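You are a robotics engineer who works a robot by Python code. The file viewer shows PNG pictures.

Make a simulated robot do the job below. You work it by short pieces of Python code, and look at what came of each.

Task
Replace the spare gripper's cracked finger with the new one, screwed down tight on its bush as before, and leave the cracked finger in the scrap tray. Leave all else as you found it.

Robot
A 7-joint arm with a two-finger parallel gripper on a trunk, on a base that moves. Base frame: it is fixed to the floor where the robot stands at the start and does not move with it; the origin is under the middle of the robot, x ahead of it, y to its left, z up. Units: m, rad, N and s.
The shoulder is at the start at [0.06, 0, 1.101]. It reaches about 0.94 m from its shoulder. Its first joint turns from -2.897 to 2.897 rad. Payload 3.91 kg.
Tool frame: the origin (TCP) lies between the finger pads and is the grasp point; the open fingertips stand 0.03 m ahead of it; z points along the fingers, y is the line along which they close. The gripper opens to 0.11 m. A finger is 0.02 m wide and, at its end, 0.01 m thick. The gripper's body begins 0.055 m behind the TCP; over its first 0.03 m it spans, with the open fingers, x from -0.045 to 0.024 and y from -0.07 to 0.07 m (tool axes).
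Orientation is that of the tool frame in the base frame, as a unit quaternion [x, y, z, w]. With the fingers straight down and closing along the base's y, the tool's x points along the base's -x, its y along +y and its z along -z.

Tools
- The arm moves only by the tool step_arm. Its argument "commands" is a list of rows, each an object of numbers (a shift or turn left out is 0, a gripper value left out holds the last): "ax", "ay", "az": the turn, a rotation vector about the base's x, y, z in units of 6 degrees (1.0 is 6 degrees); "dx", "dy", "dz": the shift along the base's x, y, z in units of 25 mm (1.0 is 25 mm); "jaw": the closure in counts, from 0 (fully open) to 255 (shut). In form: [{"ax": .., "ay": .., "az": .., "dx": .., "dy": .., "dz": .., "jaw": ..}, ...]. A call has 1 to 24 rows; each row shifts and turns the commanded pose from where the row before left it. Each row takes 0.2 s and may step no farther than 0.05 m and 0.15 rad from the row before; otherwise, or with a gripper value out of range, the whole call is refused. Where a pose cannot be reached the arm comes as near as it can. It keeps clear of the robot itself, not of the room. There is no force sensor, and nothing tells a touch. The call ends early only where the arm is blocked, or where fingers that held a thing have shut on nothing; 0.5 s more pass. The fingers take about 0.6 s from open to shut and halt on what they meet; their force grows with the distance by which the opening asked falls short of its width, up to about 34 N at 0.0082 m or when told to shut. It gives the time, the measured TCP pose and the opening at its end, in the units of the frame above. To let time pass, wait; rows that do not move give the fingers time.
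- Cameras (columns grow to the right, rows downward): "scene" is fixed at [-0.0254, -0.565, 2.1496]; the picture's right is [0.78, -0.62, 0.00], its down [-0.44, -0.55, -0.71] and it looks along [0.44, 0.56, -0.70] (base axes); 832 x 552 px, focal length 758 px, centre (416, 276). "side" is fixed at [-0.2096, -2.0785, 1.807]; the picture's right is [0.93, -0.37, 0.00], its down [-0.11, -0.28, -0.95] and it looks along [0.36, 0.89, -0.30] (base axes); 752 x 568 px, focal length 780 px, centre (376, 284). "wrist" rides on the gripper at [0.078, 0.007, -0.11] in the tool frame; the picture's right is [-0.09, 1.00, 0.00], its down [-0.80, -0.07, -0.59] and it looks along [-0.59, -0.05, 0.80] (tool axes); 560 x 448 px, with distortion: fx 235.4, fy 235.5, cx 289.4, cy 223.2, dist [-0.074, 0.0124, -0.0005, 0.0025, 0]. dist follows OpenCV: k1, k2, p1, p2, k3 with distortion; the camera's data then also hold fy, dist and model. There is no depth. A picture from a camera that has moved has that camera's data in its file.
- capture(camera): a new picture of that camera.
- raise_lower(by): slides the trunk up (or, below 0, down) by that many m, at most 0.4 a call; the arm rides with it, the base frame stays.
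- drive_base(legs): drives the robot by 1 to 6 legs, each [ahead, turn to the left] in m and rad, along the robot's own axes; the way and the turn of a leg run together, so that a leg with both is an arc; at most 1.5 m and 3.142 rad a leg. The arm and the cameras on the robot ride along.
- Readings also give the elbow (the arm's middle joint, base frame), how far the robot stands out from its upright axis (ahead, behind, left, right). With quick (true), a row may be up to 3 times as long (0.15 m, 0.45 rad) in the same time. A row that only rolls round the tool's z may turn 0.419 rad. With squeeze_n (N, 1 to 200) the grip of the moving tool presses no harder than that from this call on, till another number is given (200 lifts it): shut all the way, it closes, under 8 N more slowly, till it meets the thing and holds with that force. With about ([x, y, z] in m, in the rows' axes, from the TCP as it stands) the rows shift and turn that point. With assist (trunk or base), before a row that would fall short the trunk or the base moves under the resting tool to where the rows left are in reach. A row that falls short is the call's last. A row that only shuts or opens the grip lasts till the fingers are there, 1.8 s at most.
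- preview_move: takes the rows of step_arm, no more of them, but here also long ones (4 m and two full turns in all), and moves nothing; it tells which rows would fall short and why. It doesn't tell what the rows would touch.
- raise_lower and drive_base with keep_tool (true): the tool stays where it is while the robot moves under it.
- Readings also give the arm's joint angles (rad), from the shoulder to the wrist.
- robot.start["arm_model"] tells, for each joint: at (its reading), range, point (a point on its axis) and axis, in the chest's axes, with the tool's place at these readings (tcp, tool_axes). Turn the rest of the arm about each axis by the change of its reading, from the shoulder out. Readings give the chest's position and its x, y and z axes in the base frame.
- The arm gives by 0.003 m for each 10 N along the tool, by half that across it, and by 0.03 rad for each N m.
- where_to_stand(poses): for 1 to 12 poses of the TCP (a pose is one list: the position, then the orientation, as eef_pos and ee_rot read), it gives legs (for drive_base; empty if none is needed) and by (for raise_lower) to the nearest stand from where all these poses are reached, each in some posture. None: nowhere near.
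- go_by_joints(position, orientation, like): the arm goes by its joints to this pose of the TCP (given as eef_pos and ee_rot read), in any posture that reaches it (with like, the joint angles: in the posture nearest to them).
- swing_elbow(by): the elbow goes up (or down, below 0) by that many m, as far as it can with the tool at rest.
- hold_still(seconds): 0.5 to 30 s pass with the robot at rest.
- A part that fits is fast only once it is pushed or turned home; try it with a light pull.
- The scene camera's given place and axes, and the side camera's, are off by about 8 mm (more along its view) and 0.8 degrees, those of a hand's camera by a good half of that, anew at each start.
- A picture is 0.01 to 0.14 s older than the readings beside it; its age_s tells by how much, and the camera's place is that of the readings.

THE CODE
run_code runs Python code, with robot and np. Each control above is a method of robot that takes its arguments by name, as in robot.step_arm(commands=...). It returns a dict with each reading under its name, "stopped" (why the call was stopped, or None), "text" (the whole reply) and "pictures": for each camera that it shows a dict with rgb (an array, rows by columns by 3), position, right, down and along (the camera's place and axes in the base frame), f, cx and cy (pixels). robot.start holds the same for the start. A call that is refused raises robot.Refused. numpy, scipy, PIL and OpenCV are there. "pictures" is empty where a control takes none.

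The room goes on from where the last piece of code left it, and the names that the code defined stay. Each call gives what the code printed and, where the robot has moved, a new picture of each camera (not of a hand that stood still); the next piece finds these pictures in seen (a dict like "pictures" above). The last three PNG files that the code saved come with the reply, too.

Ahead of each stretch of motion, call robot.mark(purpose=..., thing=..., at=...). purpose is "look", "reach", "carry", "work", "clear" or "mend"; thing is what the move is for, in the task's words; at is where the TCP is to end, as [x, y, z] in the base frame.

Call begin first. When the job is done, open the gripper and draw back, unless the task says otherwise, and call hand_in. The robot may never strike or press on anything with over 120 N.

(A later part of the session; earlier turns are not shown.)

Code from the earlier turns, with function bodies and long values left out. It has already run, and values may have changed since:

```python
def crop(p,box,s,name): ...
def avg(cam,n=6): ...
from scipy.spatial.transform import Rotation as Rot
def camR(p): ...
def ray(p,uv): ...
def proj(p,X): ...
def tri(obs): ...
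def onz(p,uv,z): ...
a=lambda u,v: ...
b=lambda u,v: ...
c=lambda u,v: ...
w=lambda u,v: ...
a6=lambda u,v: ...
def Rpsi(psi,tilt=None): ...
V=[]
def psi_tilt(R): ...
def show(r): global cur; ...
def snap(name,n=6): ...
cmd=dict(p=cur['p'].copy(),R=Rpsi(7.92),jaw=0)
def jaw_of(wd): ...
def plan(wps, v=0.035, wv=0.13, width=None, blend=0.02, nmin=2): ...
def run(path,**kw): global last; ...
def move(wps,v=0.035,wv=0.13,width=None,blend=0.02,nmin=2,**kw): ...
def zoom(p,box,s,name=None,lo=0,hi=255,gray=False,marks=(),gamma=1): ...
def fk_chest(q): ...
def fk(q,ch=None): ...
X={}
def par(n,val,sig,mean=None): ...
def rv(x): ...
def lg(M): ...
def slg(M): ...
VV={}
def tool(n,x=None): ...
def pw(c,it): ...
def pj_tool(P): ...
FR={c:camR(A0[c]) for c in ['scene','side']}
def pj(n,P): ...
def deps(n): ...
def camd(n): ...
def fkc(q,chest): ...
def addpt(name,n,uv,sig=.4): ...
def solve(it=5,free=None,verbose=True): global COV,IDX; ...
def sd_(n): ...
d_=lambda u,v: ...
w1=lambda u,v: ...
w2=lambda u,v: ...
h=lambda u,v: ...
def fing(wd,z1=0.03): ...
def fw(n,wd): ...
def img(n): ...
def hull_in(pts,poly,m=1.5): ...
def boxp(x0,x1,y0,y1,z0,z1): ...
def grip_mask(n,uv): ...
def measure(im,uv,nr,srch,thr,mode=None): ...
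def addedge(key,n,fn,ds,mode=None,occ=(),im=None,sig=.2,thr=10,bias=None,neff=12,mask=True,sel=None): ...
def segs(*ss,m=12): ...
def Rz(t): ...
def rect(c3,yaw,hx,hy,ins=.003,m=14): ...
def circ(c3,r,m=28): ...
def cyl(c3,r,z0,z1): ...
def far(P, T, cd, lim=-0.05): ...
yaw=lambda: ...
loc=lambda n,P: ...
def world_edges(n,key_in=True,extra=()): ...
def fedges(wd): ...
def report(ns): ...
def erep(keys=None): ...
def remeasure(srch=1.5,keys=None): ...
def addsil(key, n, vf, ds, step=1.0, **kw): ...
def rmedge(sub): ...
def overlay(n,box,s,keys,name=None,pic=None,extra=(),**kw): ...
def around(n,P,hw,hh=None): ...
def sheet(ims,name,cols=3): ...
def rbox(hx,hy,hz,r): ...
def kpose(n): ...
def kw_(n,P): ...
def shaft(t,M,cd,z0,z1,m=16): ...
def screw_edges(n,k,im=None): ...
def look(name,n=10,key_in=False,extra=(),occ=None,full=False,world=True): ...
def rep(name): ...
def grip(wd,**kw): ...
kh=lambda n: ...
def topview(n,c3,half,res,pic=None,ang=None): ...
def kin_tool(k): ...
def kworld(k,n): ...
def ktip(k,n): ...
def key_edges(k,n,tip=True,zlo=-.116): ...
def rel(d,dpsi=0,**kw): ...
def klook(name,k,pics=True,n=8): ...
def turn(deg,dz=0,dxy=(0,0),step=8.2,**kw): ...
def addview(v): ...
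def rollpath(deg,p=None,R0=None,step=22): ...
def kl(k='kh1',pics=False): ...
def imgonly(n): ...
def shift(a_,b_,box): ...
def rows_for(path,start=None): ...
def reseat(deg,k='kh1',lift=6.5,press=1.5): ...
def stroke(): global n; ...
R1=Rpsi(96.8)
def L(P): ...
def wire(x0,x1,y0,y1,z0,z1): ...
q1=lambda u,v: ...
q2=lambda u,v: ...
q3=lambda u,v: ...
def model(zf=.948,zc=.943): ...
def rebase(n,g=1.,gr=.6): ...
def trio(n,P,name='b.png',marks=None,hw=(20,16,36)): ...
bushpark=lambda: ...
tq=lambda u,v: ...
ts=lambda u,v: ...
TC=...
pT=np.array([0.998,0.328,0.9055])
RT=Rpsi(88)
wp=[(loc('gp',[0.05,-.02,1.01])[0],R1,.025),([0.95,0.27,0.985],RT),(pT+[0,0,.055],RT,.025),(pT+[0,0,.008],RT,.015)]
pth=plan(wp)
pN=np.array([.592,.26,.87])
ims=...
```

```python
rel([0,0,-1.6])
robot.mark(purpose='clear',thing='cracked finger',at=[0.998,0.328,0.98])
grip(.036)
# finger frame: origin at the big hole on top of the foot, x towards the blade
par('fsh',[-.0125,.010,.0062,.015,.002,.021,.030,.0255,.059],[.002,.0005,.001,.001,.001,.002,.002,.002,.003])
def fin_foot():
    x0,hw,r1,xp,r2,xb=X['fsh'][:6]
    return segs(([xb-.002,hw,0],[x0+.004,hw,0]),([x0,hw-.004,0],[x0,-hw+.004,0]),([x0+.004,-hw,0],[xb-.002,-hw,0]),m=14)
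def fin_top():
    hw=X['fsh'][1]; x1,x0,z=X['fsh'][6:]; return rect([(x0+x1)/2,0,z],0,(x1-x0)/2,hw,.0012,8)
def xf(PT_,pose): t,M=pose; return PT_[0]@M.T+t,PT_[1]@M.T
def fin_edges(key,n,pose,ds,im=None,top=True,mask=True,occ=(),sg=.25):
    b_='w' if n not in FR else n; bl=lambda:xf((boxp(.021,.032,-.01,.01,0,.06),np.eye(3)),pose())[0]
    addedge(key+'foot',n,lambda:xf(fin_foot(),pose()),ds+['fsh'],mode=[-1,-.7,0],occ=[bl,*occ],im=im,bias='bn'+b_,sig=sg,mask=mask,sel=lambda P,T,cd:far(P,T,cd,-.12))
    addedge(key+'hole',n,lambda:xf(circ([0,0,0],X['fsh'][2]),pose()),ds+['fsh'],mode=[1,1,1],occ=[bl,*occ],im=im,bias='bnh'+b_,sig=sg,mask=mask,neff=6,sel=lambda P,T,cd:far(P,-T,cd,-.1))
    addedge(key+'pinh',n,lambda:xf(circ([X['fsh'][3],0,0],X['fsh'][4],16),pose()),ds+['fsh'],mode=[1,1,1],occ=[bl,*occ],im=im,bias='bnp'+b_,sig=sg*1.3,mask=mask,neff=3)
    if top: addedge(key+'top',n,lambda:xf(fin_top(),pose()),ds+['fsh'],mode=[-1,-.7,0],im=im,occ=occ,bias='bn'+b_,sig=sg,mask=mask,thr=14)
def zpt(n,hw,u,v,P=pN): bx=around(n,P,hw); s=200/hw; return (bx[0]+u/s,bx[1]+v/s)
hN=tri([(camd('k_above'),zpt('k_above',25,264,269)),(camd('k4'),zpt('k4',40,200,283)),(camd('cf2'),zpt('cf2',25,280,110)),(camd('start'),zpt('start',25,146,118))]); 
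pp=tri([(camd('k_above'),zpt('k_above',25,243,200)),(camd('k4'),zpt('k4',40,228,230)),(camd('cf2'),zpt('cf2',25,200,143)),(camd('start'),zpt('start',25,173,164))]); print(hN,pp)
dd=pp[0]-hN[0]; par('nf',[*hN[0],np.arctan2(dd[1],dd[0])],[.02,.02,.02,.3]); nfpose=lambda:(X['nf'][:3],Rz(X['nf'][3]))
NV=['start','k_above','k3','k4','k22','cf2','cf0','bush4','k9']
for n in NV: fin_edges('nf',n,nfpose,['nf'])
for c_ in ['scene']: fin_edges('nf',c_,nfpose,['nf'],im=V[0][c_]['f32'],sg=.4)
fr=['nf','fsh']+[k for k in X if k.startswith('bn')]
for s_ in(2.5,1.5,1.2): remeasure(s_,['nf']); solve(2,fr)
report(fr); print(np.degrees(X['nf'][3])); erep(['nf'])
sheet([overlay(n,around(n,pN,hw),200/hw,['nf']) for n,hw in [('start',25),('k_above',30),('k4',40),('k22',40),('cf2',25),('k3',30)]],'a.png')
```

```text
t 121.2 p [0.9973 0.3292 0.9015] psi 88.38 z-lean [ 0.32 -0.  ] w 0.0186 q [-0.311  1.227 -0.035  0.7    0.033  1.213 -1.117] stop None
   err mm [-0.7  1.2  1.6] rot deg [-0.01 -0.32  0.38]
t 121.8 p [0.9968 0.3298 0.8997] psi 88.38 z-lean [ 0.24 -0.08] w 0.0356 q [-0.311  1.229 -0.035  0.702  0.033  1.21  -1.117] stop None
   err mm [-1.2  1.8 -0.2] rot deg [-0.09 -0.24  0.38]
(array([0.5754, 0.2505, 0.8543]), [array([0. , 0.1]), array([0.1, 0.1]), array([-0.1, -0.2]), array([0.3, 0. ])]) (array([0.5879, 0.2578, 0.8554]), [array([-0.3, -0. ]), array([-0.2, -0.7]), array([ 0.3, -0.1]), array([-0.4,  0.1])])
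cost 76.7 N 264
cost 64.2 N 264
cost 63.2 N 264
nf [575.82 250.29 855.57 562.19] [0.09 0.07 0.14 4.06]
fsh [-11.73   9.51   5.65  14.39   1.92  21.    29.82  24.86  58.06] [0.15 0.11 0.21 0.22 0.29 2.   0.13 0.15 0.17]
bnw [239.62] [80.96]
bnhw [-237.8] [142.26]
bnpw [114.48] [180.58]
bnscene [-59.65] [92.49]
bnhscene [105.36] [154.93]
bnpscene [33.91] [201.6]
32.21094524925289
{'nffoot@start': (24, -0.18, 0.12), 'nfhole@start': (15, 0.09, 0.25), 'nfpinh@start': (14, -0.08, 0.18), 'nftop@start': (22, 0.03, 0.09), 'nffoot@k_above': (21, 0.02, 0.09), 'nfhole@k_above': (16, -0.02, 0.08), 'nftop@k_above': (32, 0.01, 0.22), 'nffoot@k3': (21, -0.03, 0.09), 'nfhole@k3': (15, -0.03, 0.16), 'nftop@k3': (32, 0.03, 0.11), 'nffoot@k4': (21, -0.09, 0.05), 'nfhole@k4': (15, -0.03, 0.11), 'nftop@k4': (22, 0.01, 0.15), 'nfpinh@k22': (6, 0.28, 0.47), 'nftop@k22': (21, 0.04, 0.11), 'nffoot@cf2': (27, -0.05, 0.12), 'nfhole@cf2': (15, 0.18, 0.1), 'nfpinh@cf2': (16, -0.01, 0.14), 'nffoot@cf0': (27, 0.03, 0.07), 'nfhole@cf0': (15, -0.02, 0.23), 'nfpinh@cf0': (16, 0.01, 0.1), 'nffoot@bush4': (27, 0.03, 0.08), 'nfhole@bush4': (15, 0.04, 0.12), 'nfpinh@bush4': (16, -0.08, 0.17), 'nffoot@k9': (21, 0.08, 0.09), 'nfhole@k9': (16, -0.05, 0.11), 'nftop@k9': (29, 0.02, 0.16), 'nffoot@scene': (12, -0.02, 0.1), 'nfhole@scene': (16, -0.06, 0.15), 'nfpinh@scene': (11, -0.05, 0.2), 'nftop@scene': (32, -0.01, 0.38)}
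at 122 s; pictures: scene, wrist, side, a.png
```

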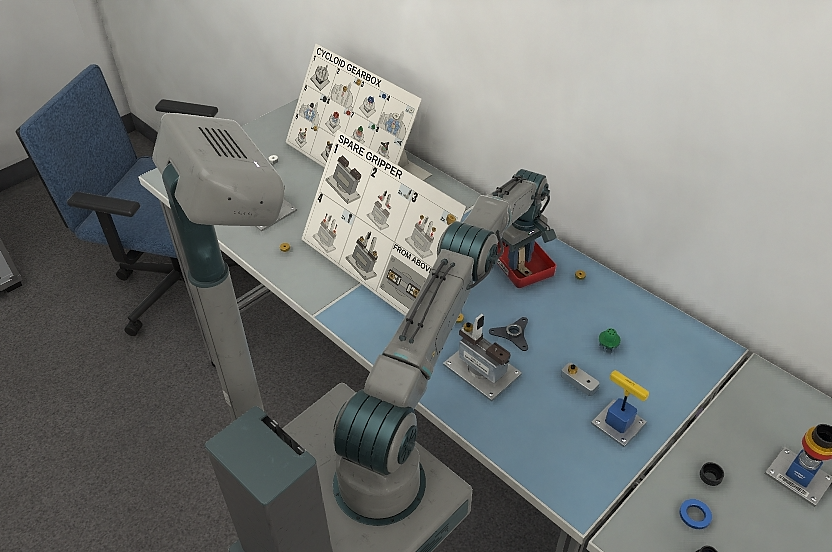

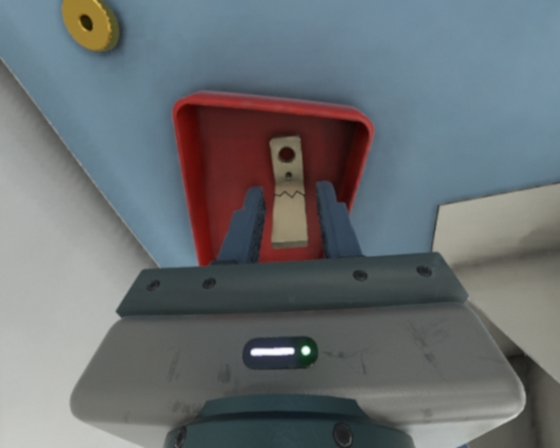

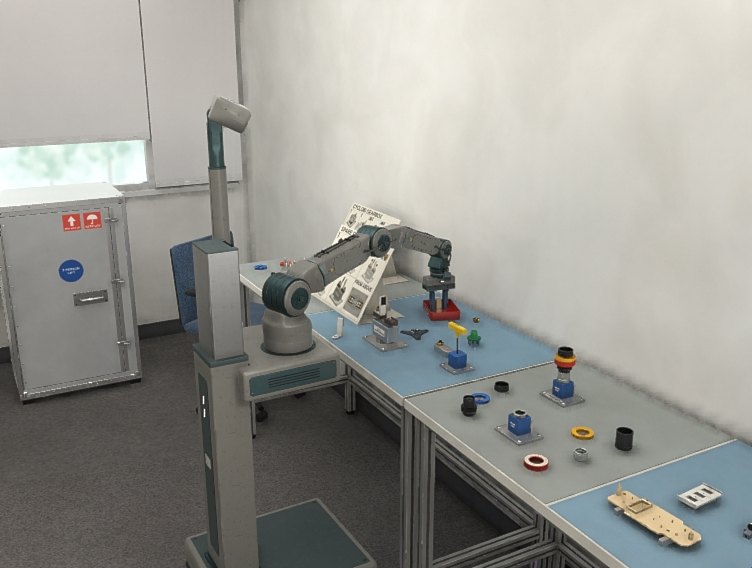

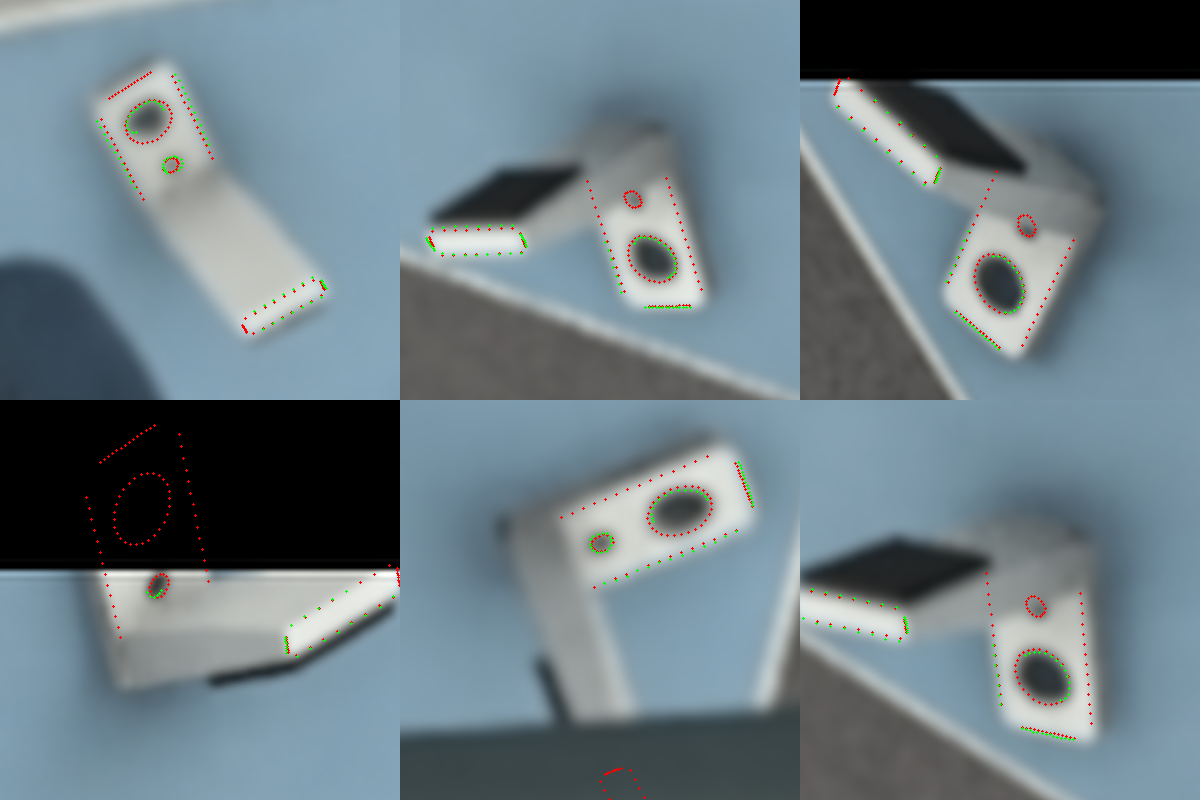

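```python
RN_=Rpsi(np.degrees(X['nf'][3])); pG=X['nf'][:3]+Rz(X['nf'][3])@[.0263,0,.0445]; print(pG)
cmd['p']=cmd['p']+[-.0003,.0005,0]; cmd['R']=Rot.from_euler('z',.2,degrees=True)*cmd['R']
pth=plan([(pT+[0,0,.065],RT,.025),([.92,.25,1.035],Rpsi(78)),([.745,.185,1.052],Rpsi(58))],v=.04)
print(robot.preview_move(commands=rows_for(pth+[([.63,.24,1.04],RN_,None),(pG+[0,0,.06],RN_,None),(pG,RN_,None)]))['text'])
robot.mark(purpose='reach',thing='new finger',at=[float(x) for x in pG])
run(pth); v=look('car0',key_in=True,occ=[bushpark],n=20)
zoom(v['wrist'],around('car0',loc('gp',[0,-.038,.94])[0],45),10,'a.png',hi=220,gamma=.6);
move([([.64,.235,1.035],Rpsi(40)),(pG+[0,0,.075],RN_),(pG+[0,0,.052],RN_,.02)])
v=look('nf0',key_in=True,occ=[bushpark],n=12)
fin_edges('nf','nf0',nfpose,['nf'])
for s_ in(2.5,1.2): remeasure(s_,['@nf0']); solve(2,fr+['v_nf0'])
rep('nf0'); report(['nf','fsh']); erep(['@nf0']); overlay('nf0',around('nf0',pN,50),9,['nf'],'b.png');
```

```text
[0.5981 0.2643 0.9001]
every row is in reach
t 124.7 p [0.743  0.1856 1.0527] psi 57.80 z-lean [ 0.06 -0.1 ] w 0.0356 q [-0.403  0.258 -0.183  2.03   0.059  0.859 -0.684] stop None
   err mm [-2.   0.6  0.7] rot deg [-0.1  -0.06 -0.2 ]
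car0 true [0.7439 0.185  1.0527] psi 58.05 lean [0.03 0.03] true-cmd [-1.09 -0.01  0.75] [ 0.03 -0.03  0.05] true-fk [0.35 1.02 0.08] [ 0.19 -0.06  0.19]
t 126.7 p [0.5975 0.2659 0.9524] psi 32.30 z-lean [0. 0.] w 0.0356 q [-0.747  0.304 -0.131  2.37   0.082  0.473  0.124] stop None
   err mm [-0.57  1.59  0.33] rot deg [0.   0.   0.09]
nf0 true [0.5974 0.264  0.9521] psi 32.25 lean [-0.08 -0.1 ] true-cmd [-0.69 -0.26  0.05] [-0.1   0.08  0.03] true-fk [-1.91  1.56 -0.22] [ 0.1   0.03 -0.03]
cost 110.6 N 321
cost 108.5 N 321
nf0 true [0.5972 0.2644 0.952 ] psi 32.21 lean [-0.02 -0.17] true-cmd [-0.88  0.09 -0.03] [-0.17  0.02 -0.  ] true-fk [-2.11  1.91 -0.3 ] [ 0.03 -0.03 -0.06]
nf [575.78 250.28 855.52 557.78] [0.08 0.06 0.13 2.89]
fsh [-11.84   9.75   5.82  14.34   1.76  20.94  30.    24.83  58.38] [0.13 0.09 0.16 0.17 0.23 2.   0.12 0.13 0.15]
{'gp@nf0': (47, -0.11, 0.19), 'nffoot@nf0': (28, -0.35, 0.1), 'nfhole@nf0': (16, -0.08, 0.09), 'nfpinh@nf0': (16, 0.22, 0.26), 'nftop@nf0': (19, -0.08, 0.17)}
at 127 s; pictures: scene, wrist, side, a.png, b.png
```

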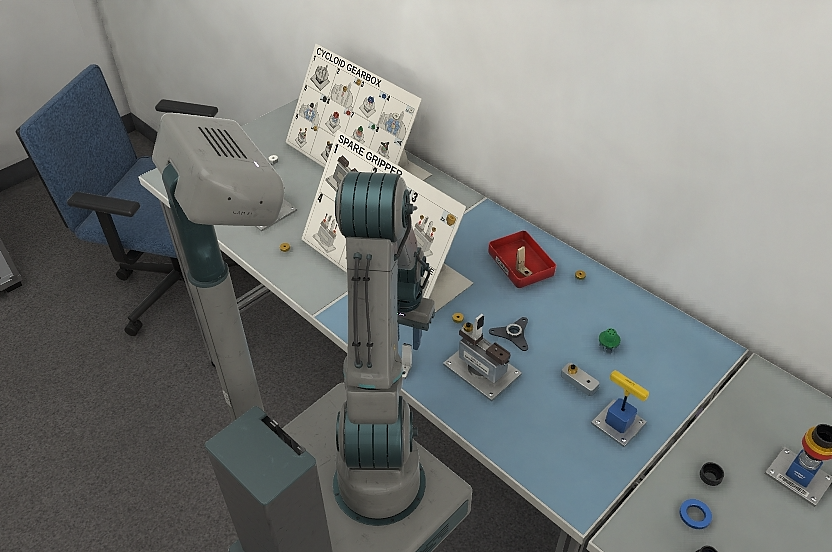

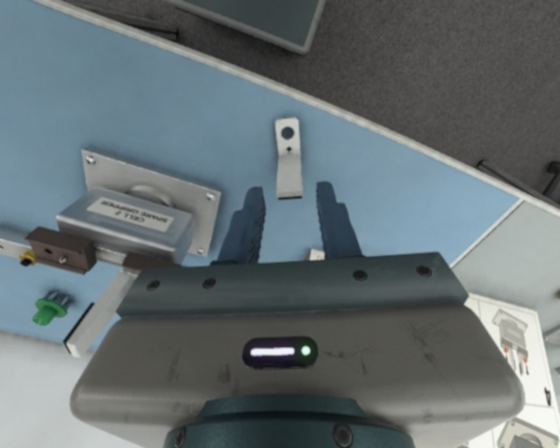

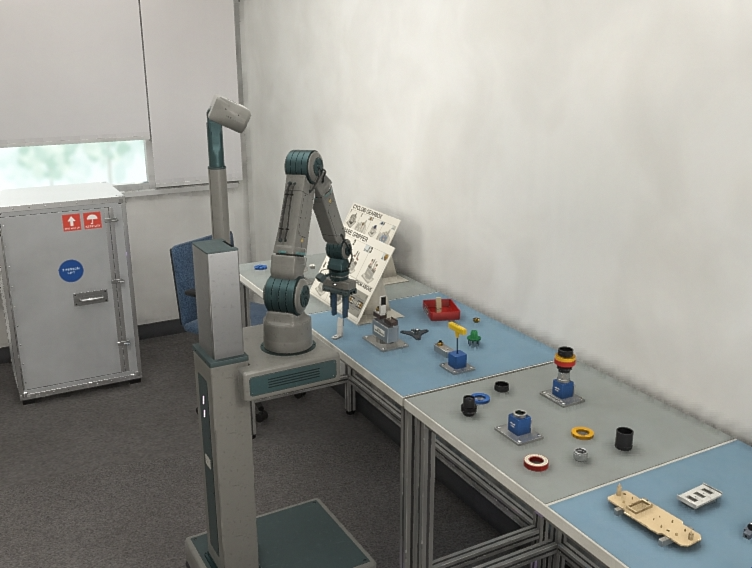

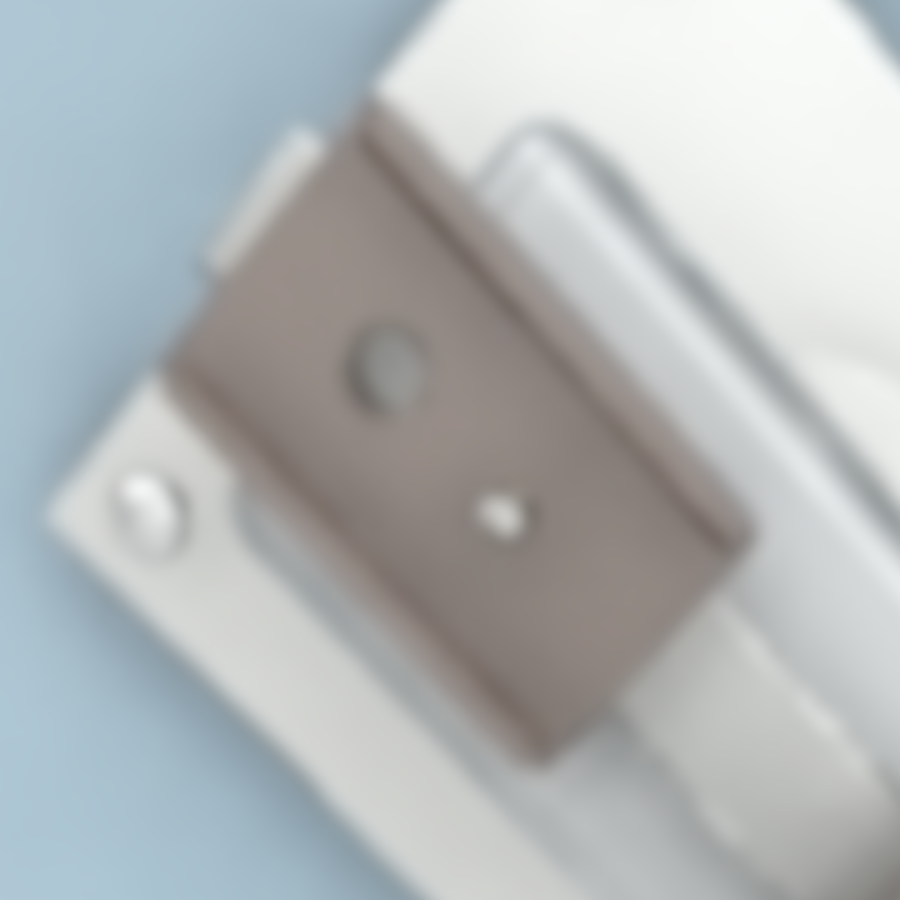

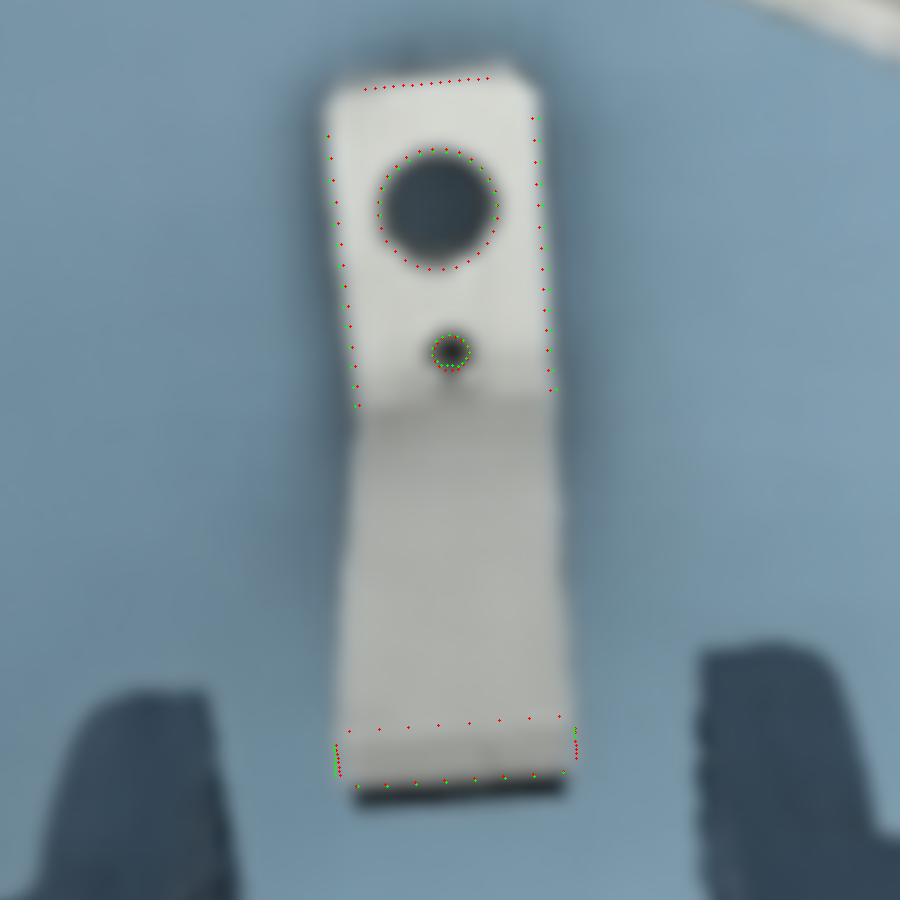

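```python
rebase('nf0',.6,.4)
RN_=Rpsi(np.degrees(X['nf'][3])); pG=X['nf'][:3]+Rz(X['nf'][3])@[.0263,0,.044]
move([(pG,RN_)],v=.018,width=.029)
v=look('nf1',key_in=True,occ=[bushpark],n=12)
fin_edges('nf','nf1',nfpose,['nf'])
for s_ in(2.5,1.2): remeasure(s_,['@nf1']); solve(2,fr+['v_nf0','v_nf1'])
rep('nf1'); report(['nf','fsh']); t,M=tool('nf1'); print('hole in tool',(X['nf'][:3]-t)@M*1e3)
t,M=tool('cf1'); print('ref',(np.r_[X['scr'],.9455]-t)@M*1e3)
sheet([zoom(VV[n]['wrist'],(250,120,330,260),7) for n in ['cf0','nf1']],'a.png')
```

```text
t 127.9 p [0.5978 0.2661 0.9005] psi 31.91 z-lean [-0.08 -0.14] w 0.0288 q [-0.712  0.45  -0.091  2.382  0.122  0.314  0.098] stop None
   err mm [-0.3   1.9   0.98] rot deg [-0.14  0.08 -0.05]
nf1 true [0.5979 0.2645 0.8995] psi 31.83 lean [-0.05 -0.12] true-cmd [-0.22  0.26  0.02] [-0.12  0.05 -0.13] true-fk [-1.79  0.56 -0.6 ] [0.05 0.06 0.07]
cost 150.1 N 378
cost 133.8 N 372
nf1 true [0.598  0.2648 0.8995] psi 31.72 lean [-0.03 -0.14] true-cmd [-0.08  0.55  0.01] [-0.14  0.03 -0.24] true-fk [-1.64  0.85 -0.61] [ 0.03  0.04 -0.04]
nf [575.8  250.24 855.54 558.87] [0.07 0.06 0.12 2.44]
fsh [-11.97   9.94   5.82  14.28   1.7   20.91  30.11  24.75  58.41] [0.13 0.07 0.13 0.14 0.19 2.   0.11 0.12 0.14]
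hole in tool [26.455  -0.5847 44.0329]
ref [26.2529 -0.0703 44.4619]
at 128 s; pictures: scene, wrist, side, a.png
```

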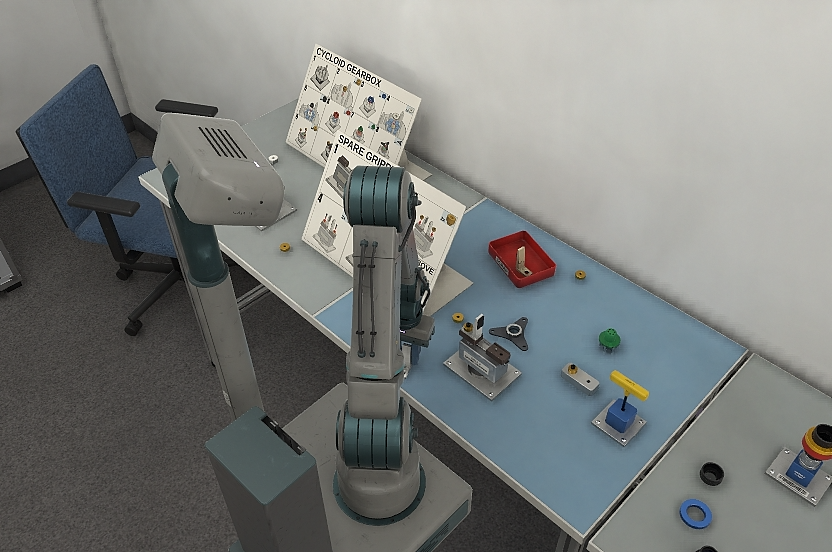

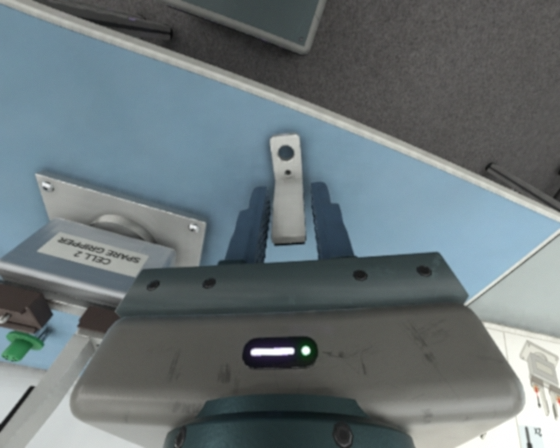

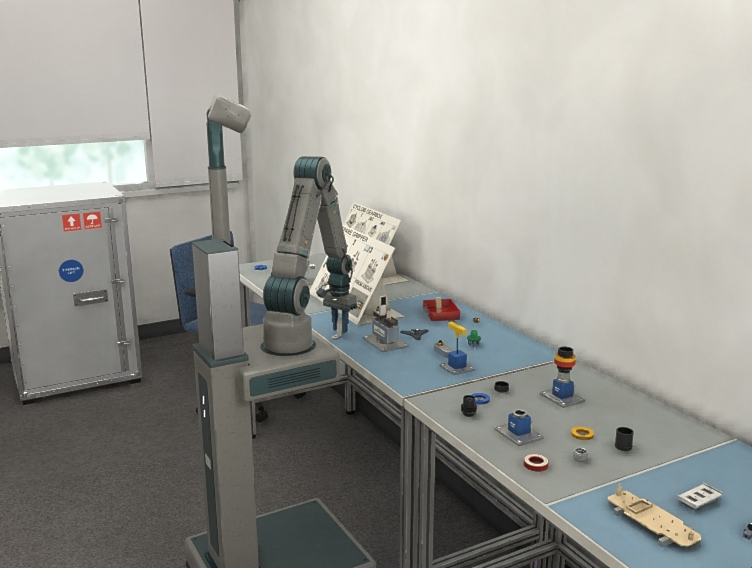

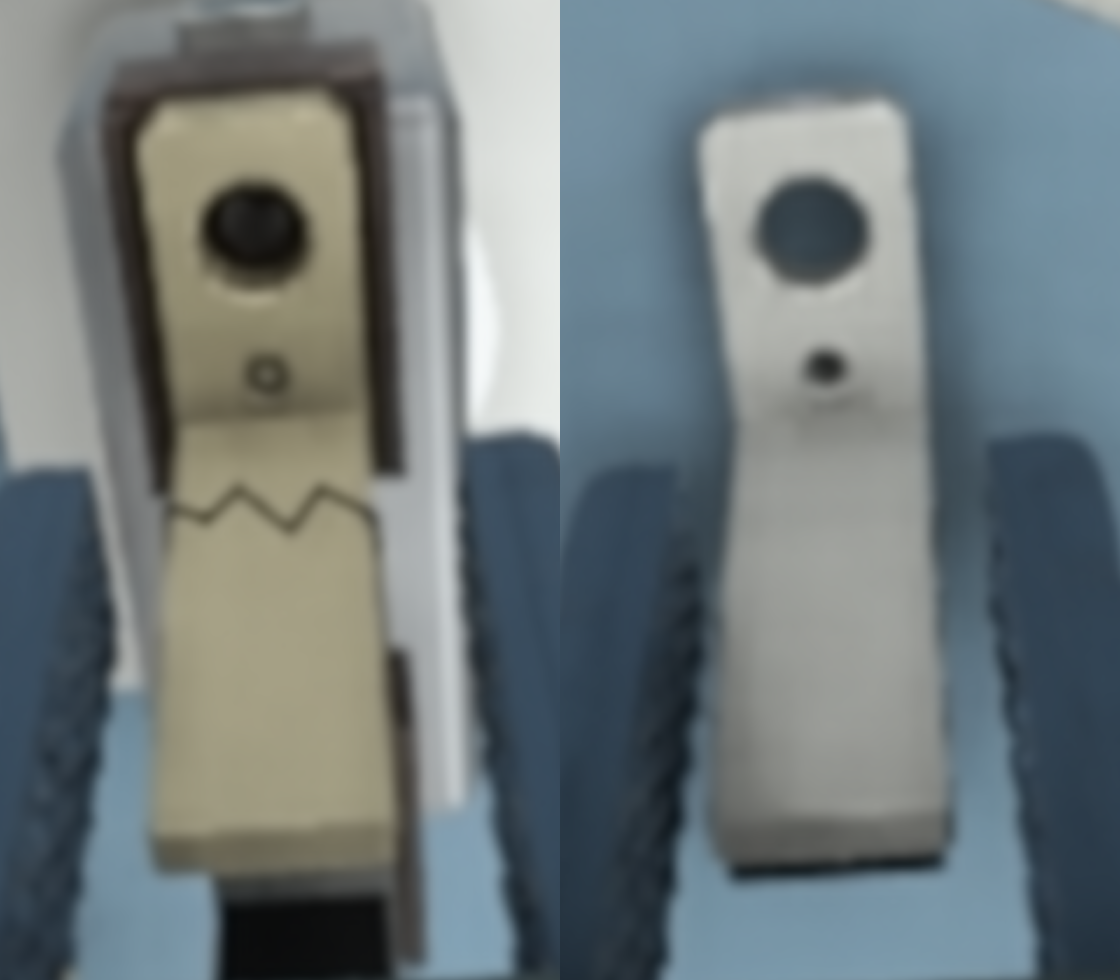

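```python
grip(0)
pS=loc('gp',[0,-.0197,.9895])[0]
robot.mark(purpose='carry',thing='new finger onto the spare gripper',at=[float(x) for x in pS])
move([(pG+[0,0,.04],RN_,.02),(loc('gp',[-.07,-.015,1.012])[0],R1),(loc('gp',[-.01,-.0197,1.008])[0],R1,.025),(pS+[0,0,.0125],R1,.01)])
nfh=lambda n:(lambda:tool(n)[0]+boxp(-.006,.04,-.011,.011,.04,.052)@tool(n)[1].T)
v=look('nf2',key_in=True,occ=[bushpark],n=16); print(L(tool('nf2')[0]),L(tool('cf2')[0]))
sheet([zoom(VV[n]['wrist'],(250,100,330,260),6) for n in ['cf2','nf2']],'a.png'); trio('nf2',loc('gp',[0,-.035,.96])[0],hw=(24,20,50))
```

```text
t 128.5 p [0.5977 0.2662 0.9005] psi 31.91 z-lean [-0.08 -0.14] w 0.0187 q [-0.712  0.45  -0.091  2.382  0.122  0.314  0.098] stop None
   err mm [-0.4   2.    0.98] rot deg [-0.14  0.08 -0.05]
t 132.3 p [0.7188 0.1338 1.0023] psi 96.73 z-lean [-0.24 -0.1 ] w 0.0187 q [-0.157  0.264 -0.021  2.208  0.007  0.675 -1.415] stop None
   err mm [-0.47  1.07  0.3 ] rot deg [-0.1   0.24 -0.07]
nf2 true [0.7195 0.1326 1.0019] psi 96.68 lean [-0.28 -0.19] true-cmd [ 0.27 -0.17 -0.12] [-0.2   0.28 -0.12] true-fk [-1.33  1.75  0.12] [ 0.03 -0.02  0.15]
[[ 0.0003 -0.0199  1.0019]] [[-0.0003 -0.02    1.0037]]
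at 132 s; pictures: scene, wrist, side, a.png, b.png
```

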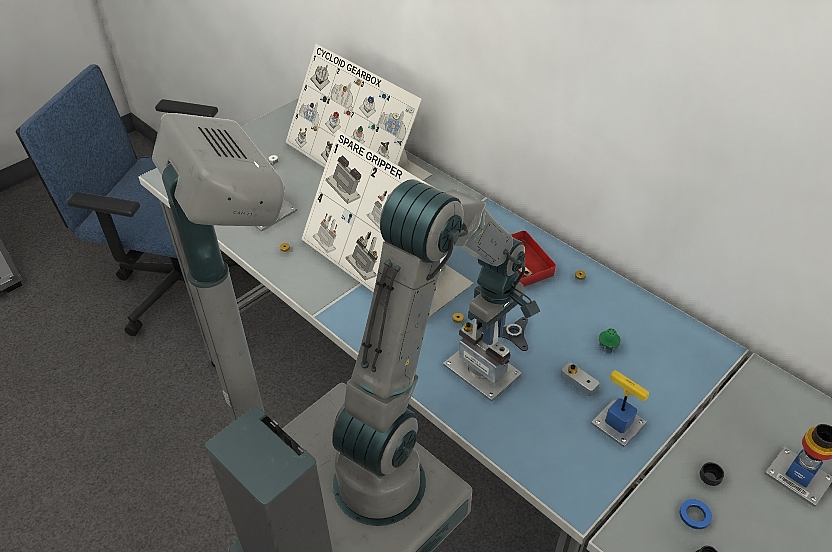

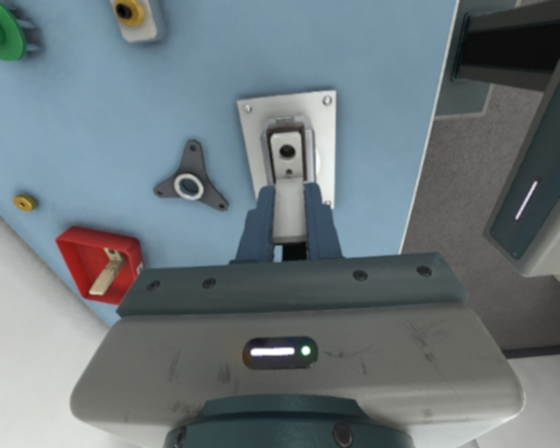

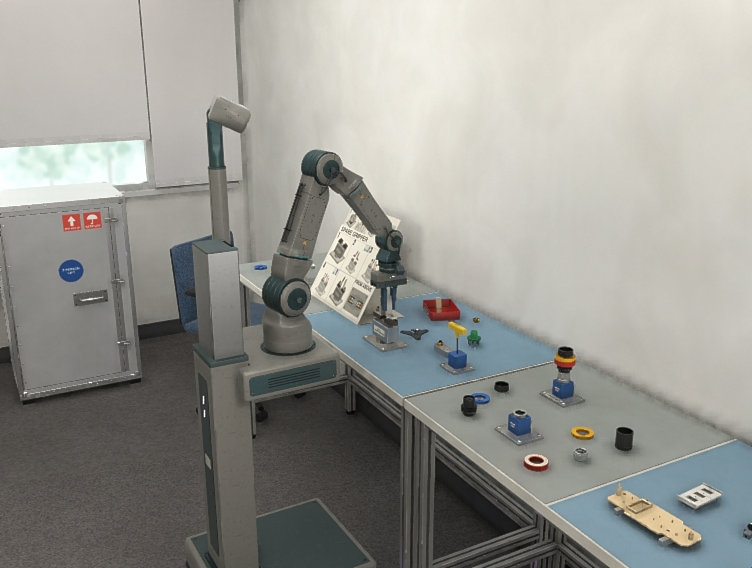

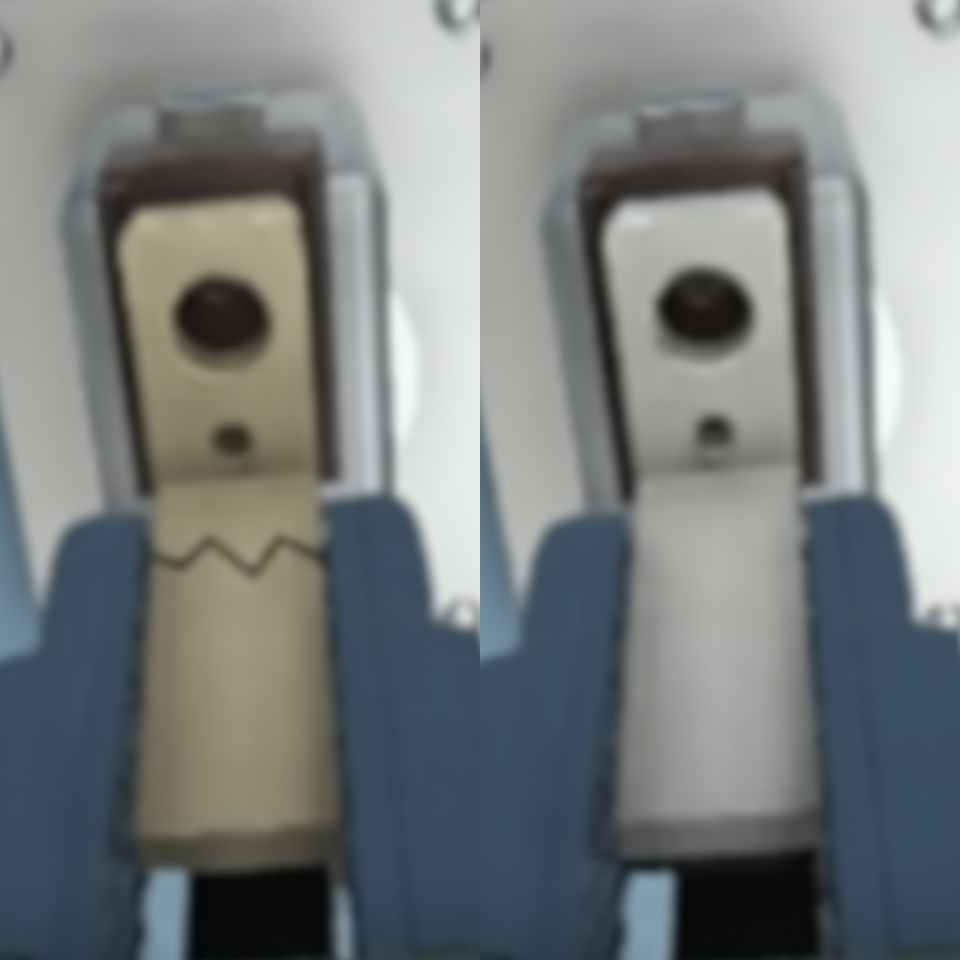

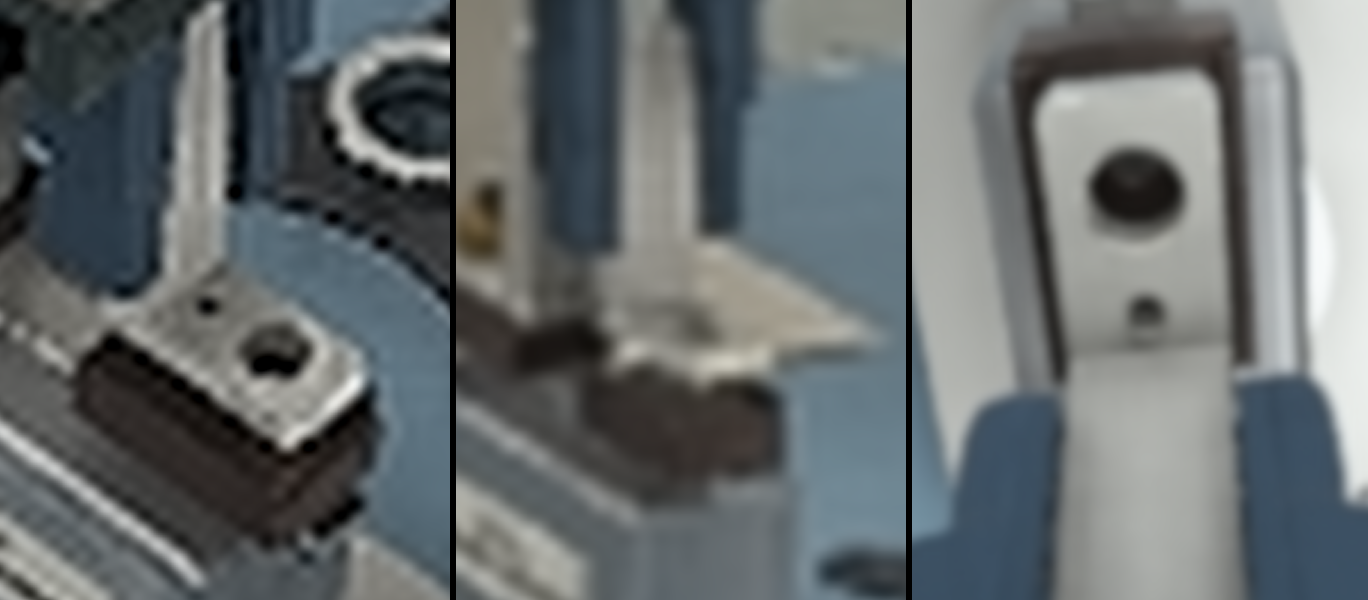

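```python
par('of',[*X['scr'],.947,yaw()+np.pi/2],[.005,.005,.005,.05]); ofpose=lambda:(X['of'][:3],Rz(X['of'][3]))
bushocc=lambda:cyl(X['scr'],.0105,.947,.966)
for n in ['bush4','cf0','cf1']: fin_edges('of',n,ofpose,['of'],occ=[lambda:cyl(X['scr'],.0105,.985,1.0)] if n=='bush4' else [])
for n in ['way1','k_above','k22','k6','k4','drive']: fin_edges('of',n,ofpose,['of'],occ=[bushocc])
par('nh',[.0264,0,.044,0,0,0],[.001,.001,.001,.004,.004,.02]); FM=np.diag([-1.,1,-1]); nhpose=lambda:(X['nh'][:3],rv(X['nh'][3:])@FM)
fin_edges('nh','tool',nhpose,['nh'],im=img('nf2'))
fr2=fr+['of','nh','v_nf0','v_nf1']
for s_ in(2,1.2,1.2): remeasure(s_,['of','nh']); solve(2,fr2)
report(['of','nh','nf','fsh']); erep(['of','nh'])
print('old seat',L(X['of'][:3]),np.degrees(X['of'][3]-yaw()))
t,M=tool('cf1'); print('old in tool',(X['of'][:3]-t)@M*1e3)
def fstate(n):
    t,M=tool(n); a_,B=nhpose(); return L(t+(a_+np.array([[0,0,0],[X['fsh'][3],0,0]])@B.T)@M.T)
print('now hole,pin',fstate('nf2')); print('old hole,pin',L(X['of'][:3]+np.array([[0,0,0],[X['fsh'][3],0,0]])@Rz(X['of'][3]).T))
bx=around('car0',loc('gp',[0,-.038,.94])[0],45); print('pin from above',L(onz(camd('car0'),(bx[0]+50.2,bx[1]+51.7),.946)),'hole',L(onz(camd('car0'),(bx[0]+38.6,bx[1]+37.0),.942)))
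```

```text
cost 365.8 N 594
cost 331.2 N 594
cost 317.6 N 592
of [ 722.53  106.52  947.28 1699.3 ] [0.03 0.07 0.13 2.17]
nh [26.99  0.16 43.88  9.51  0.46 -4.03] [0.23 0.06 0.38 2.42 3.65 5.35]
nf [575.72 250.23 855.45 560.09] [0.06 0.06 0.11 2.32]
fsh [-12.09  10.12   5.79  14.35   2.17  20.63  30.23  24.89  58.53] [0.09 0.05 0.09 0.1  0.14 1.99 0.08 0.08 0.11]
{'nfpinh@start': (13, 0.01, 0.22), 'nfpinh@k_above': (2, 0.08, 0.02), 'nfpinh@k4': (2, -0.04, 0.03), 'nfpinh@k22': (6, 0.43, 0.34), 'nfpinh@cf2': (16, 0.08, 0.19), 'nfpinh@cf0': (16, 0.1, 0.14), 'nfpinh@bush4': (16, -0.0, 0.21), 'nfpinh@k9': (2, 0.07, 0.03), 'nfpinh@scene': (11, 0.03, 0.15), 'nfpinh@nf0': (16, 0.55, 0.2), 'nfpinh@nf1': (16, 0.52, 0.21), 'offoot@bush4': (17, -0.2, 0.11), 'ofhole@bush4': (16, 0.1, 0.16), 'oftop@bush4': (12, 0.03, 0.53), 'offoot@cf0': (28, -0.21, 0.21), 'ofhole@cf0': (16, -0.04, 0.36), 'ofpinh@cf0': (16, -0.12, 0.31), 'oftop@cf0': (6, 0.28, 0.22), 'offoot@cf1': (28, -0.2, 0.13), 'ofhole@cf1': (16, 0.02, 0.17), 'ofpinh@cf1': (16, -0.2, 0.29), 'oftop@cf1': (4, 0.0, 0.11), 'offoot@way1': (28, -0.17, 0.18), 'ofpinh@way1': (9, -0.72, 0.09), 'oftop@way1': (16, 0.55, 0.34), 'offoot@k_above': (2, 0.49, 0.03), 'ofpinh@k_above': (4, -0.69, 0.16), 'oftop@k_above': (27, 0.34, 0.53), 'offoot@k22': (8, 0.04, 0.2), 'ofpinh@k22': (10, -0.36, 0.1), 'oftop@k22': (19, 0.22, 0.24), 'offoot@k4': (4, -0.36, 0.31), 'oftop@k4': (9, -0.15, 0.42), 'offoot@drive': (4, 0.39, 0.21), 'ofpinh@drive': (8, -0.74, 0.2), 'oftop@drive': (26, 0.32, 0.56), 'nhfoot@tool': (28, -0.18, 0.16), 'nhhole@tool': (16, -0.02, 0.28), 'nhpinh@tool': (16, 0.31, 0.15), 'nhtop@tool': (15, 0.06, 0.2)}
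old seat [[ 0.0001 -0.0461  0.9473]] 90.55526454020587
old in tool [26.3395 -0.044  42.6857]
now hole,pin [[-0.0002 -0.047   0.9581]
 [-0.0002 -0.0327  0.958 ]]
old hole,pin [[ 0.0001 -0.0461  0.9473]
 [-0.     -0.0318  0.9473]]
pin from above [[ 0.0003 -0.0315  0.946 ]] hole [[-0.0003 -0.0456  0.942 ]]
at 132 s; pictures: none, as the robot has not moved
```

```python
X['nh'][:3]=[.0267,.0001,.044]
rebase('nf2',1,.6)
pS=loc('gp',[0.0001,-.046,.9473])[0]-R1.apply(X['nh'][:3])
move([(pS+[0,0,.0063],R1)],v=.003)
v=look('nf3',key_in=True,occ=[bushpark],n=12); print(fstate('nf3')); trio('nf3',loc('gp',[0,-.035,.955])[0],hw=(20,16,40))
```

```text
t 133.2 p [0.7198 0.1326 0.9973] psi 96.57 z-lean [0.15 0.17] w 0.0187 q [-0.154  0.271 -0.017  2.215  0.014  0.656 -1.422] stop None
   err mm [ 0.38 -0.56 -0.3 ] rot deg [ 0.17 -0.15 -0.23]
nf3 true [0.72   0.1325 0.9979] psi 96.65 lean [-0.02  0.17] true-cmd [ 0.53 -0.65  0.26] [ 0.17  0.03 -0.15] true-fk [-0.77  0.38  0.5 ] [ 0.03 -0.09 -0.01]
[[ 0.0005 -0.0466  0.9538]
 [ 0.0005 -0.0322  0.9538]]
at 133 s; pictures: scene, wrist, side, b.png
```

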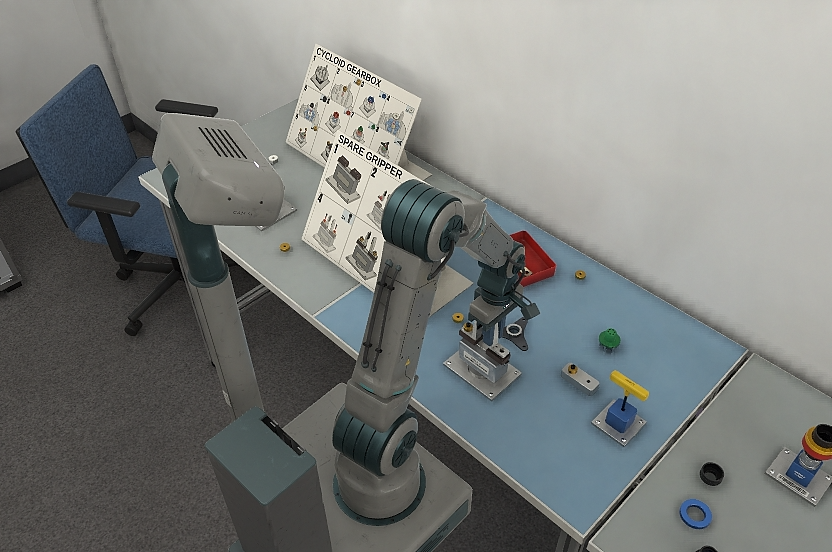

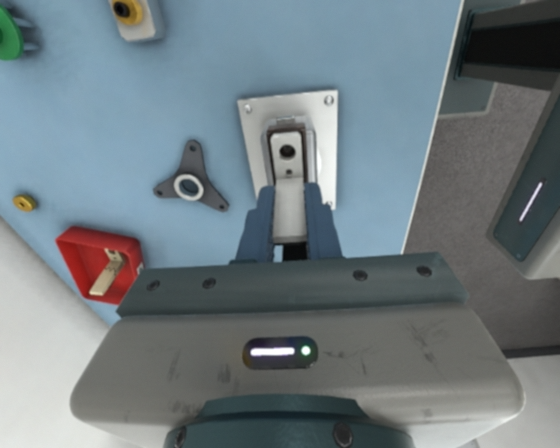

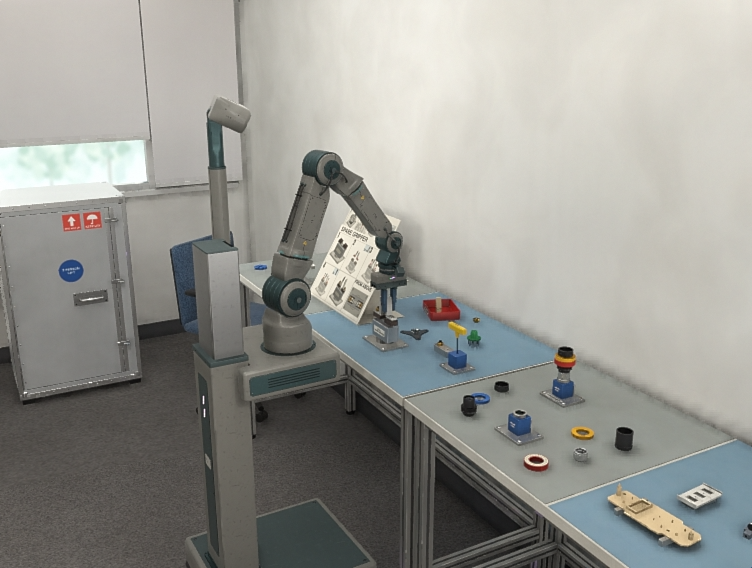

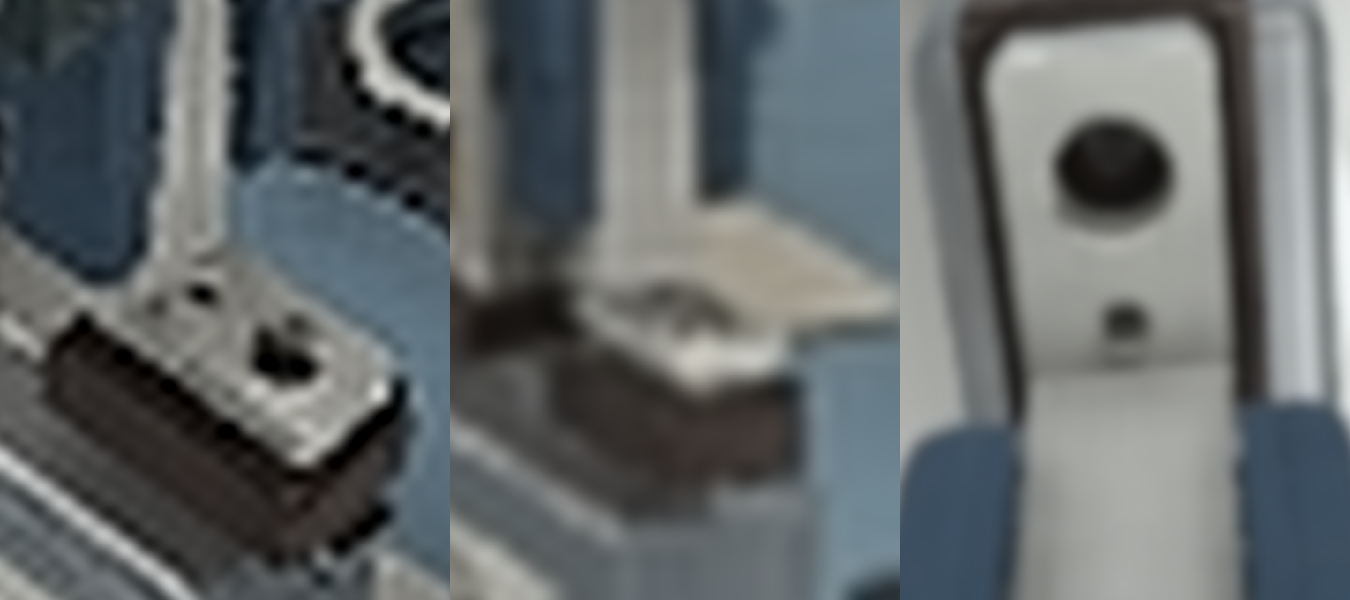

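```python
p0=cmd['p']+Rz(yaw())@[-.00045,.00055,0]
robot.mark(purpose='work',thing='new finger pressed onto its pin',at=[float(x) for x in pS])
run([(p0+[0,0,-z*1e-3],cmd['R'],None) for z in(.5,1.2,2.5,4,6,7.3,8.2)])
v=look('nf4',key_in=True,occ=[bushpark],n=12); print(fstate('nf4')); trio('nf4',loc('gp',[0,-.035,.955])[0],hw=(20,16,40))
sheet([zoom(VV[n]['wrist'],(250,100,330,260),6) for n in ['cf1','nf4']],'a.png')
```

```text
t 134.9 p [0.7191 0.1344 0.9923] psi 96.65 z-lean [0.08 0.09] w 0.0187 q [-0.159  0.283 -0.017  2.22   0.007  0.637 -1.412] stop None
   err mm [0.19 0.75 2.9 ] rot deg [ 0.09 -0.08 -0.15]
nf4 true [0.7193 0.1333 0.9916] psi 96.62 lean [ 0.03 -0.06] true-cmd [ 0.37 -0.35  2.16] [-0.06 -0.03 -0.18] true-fk [-1.06  0.26 -0.12] [ 0.03  0.04 -0.07]
[[-0.0001 -0.0459  0.9476]
 [-0.0001 -0.0315  0.9476]]
at 135 s; pictures: scene, wrist, side, b.png, a.png
```

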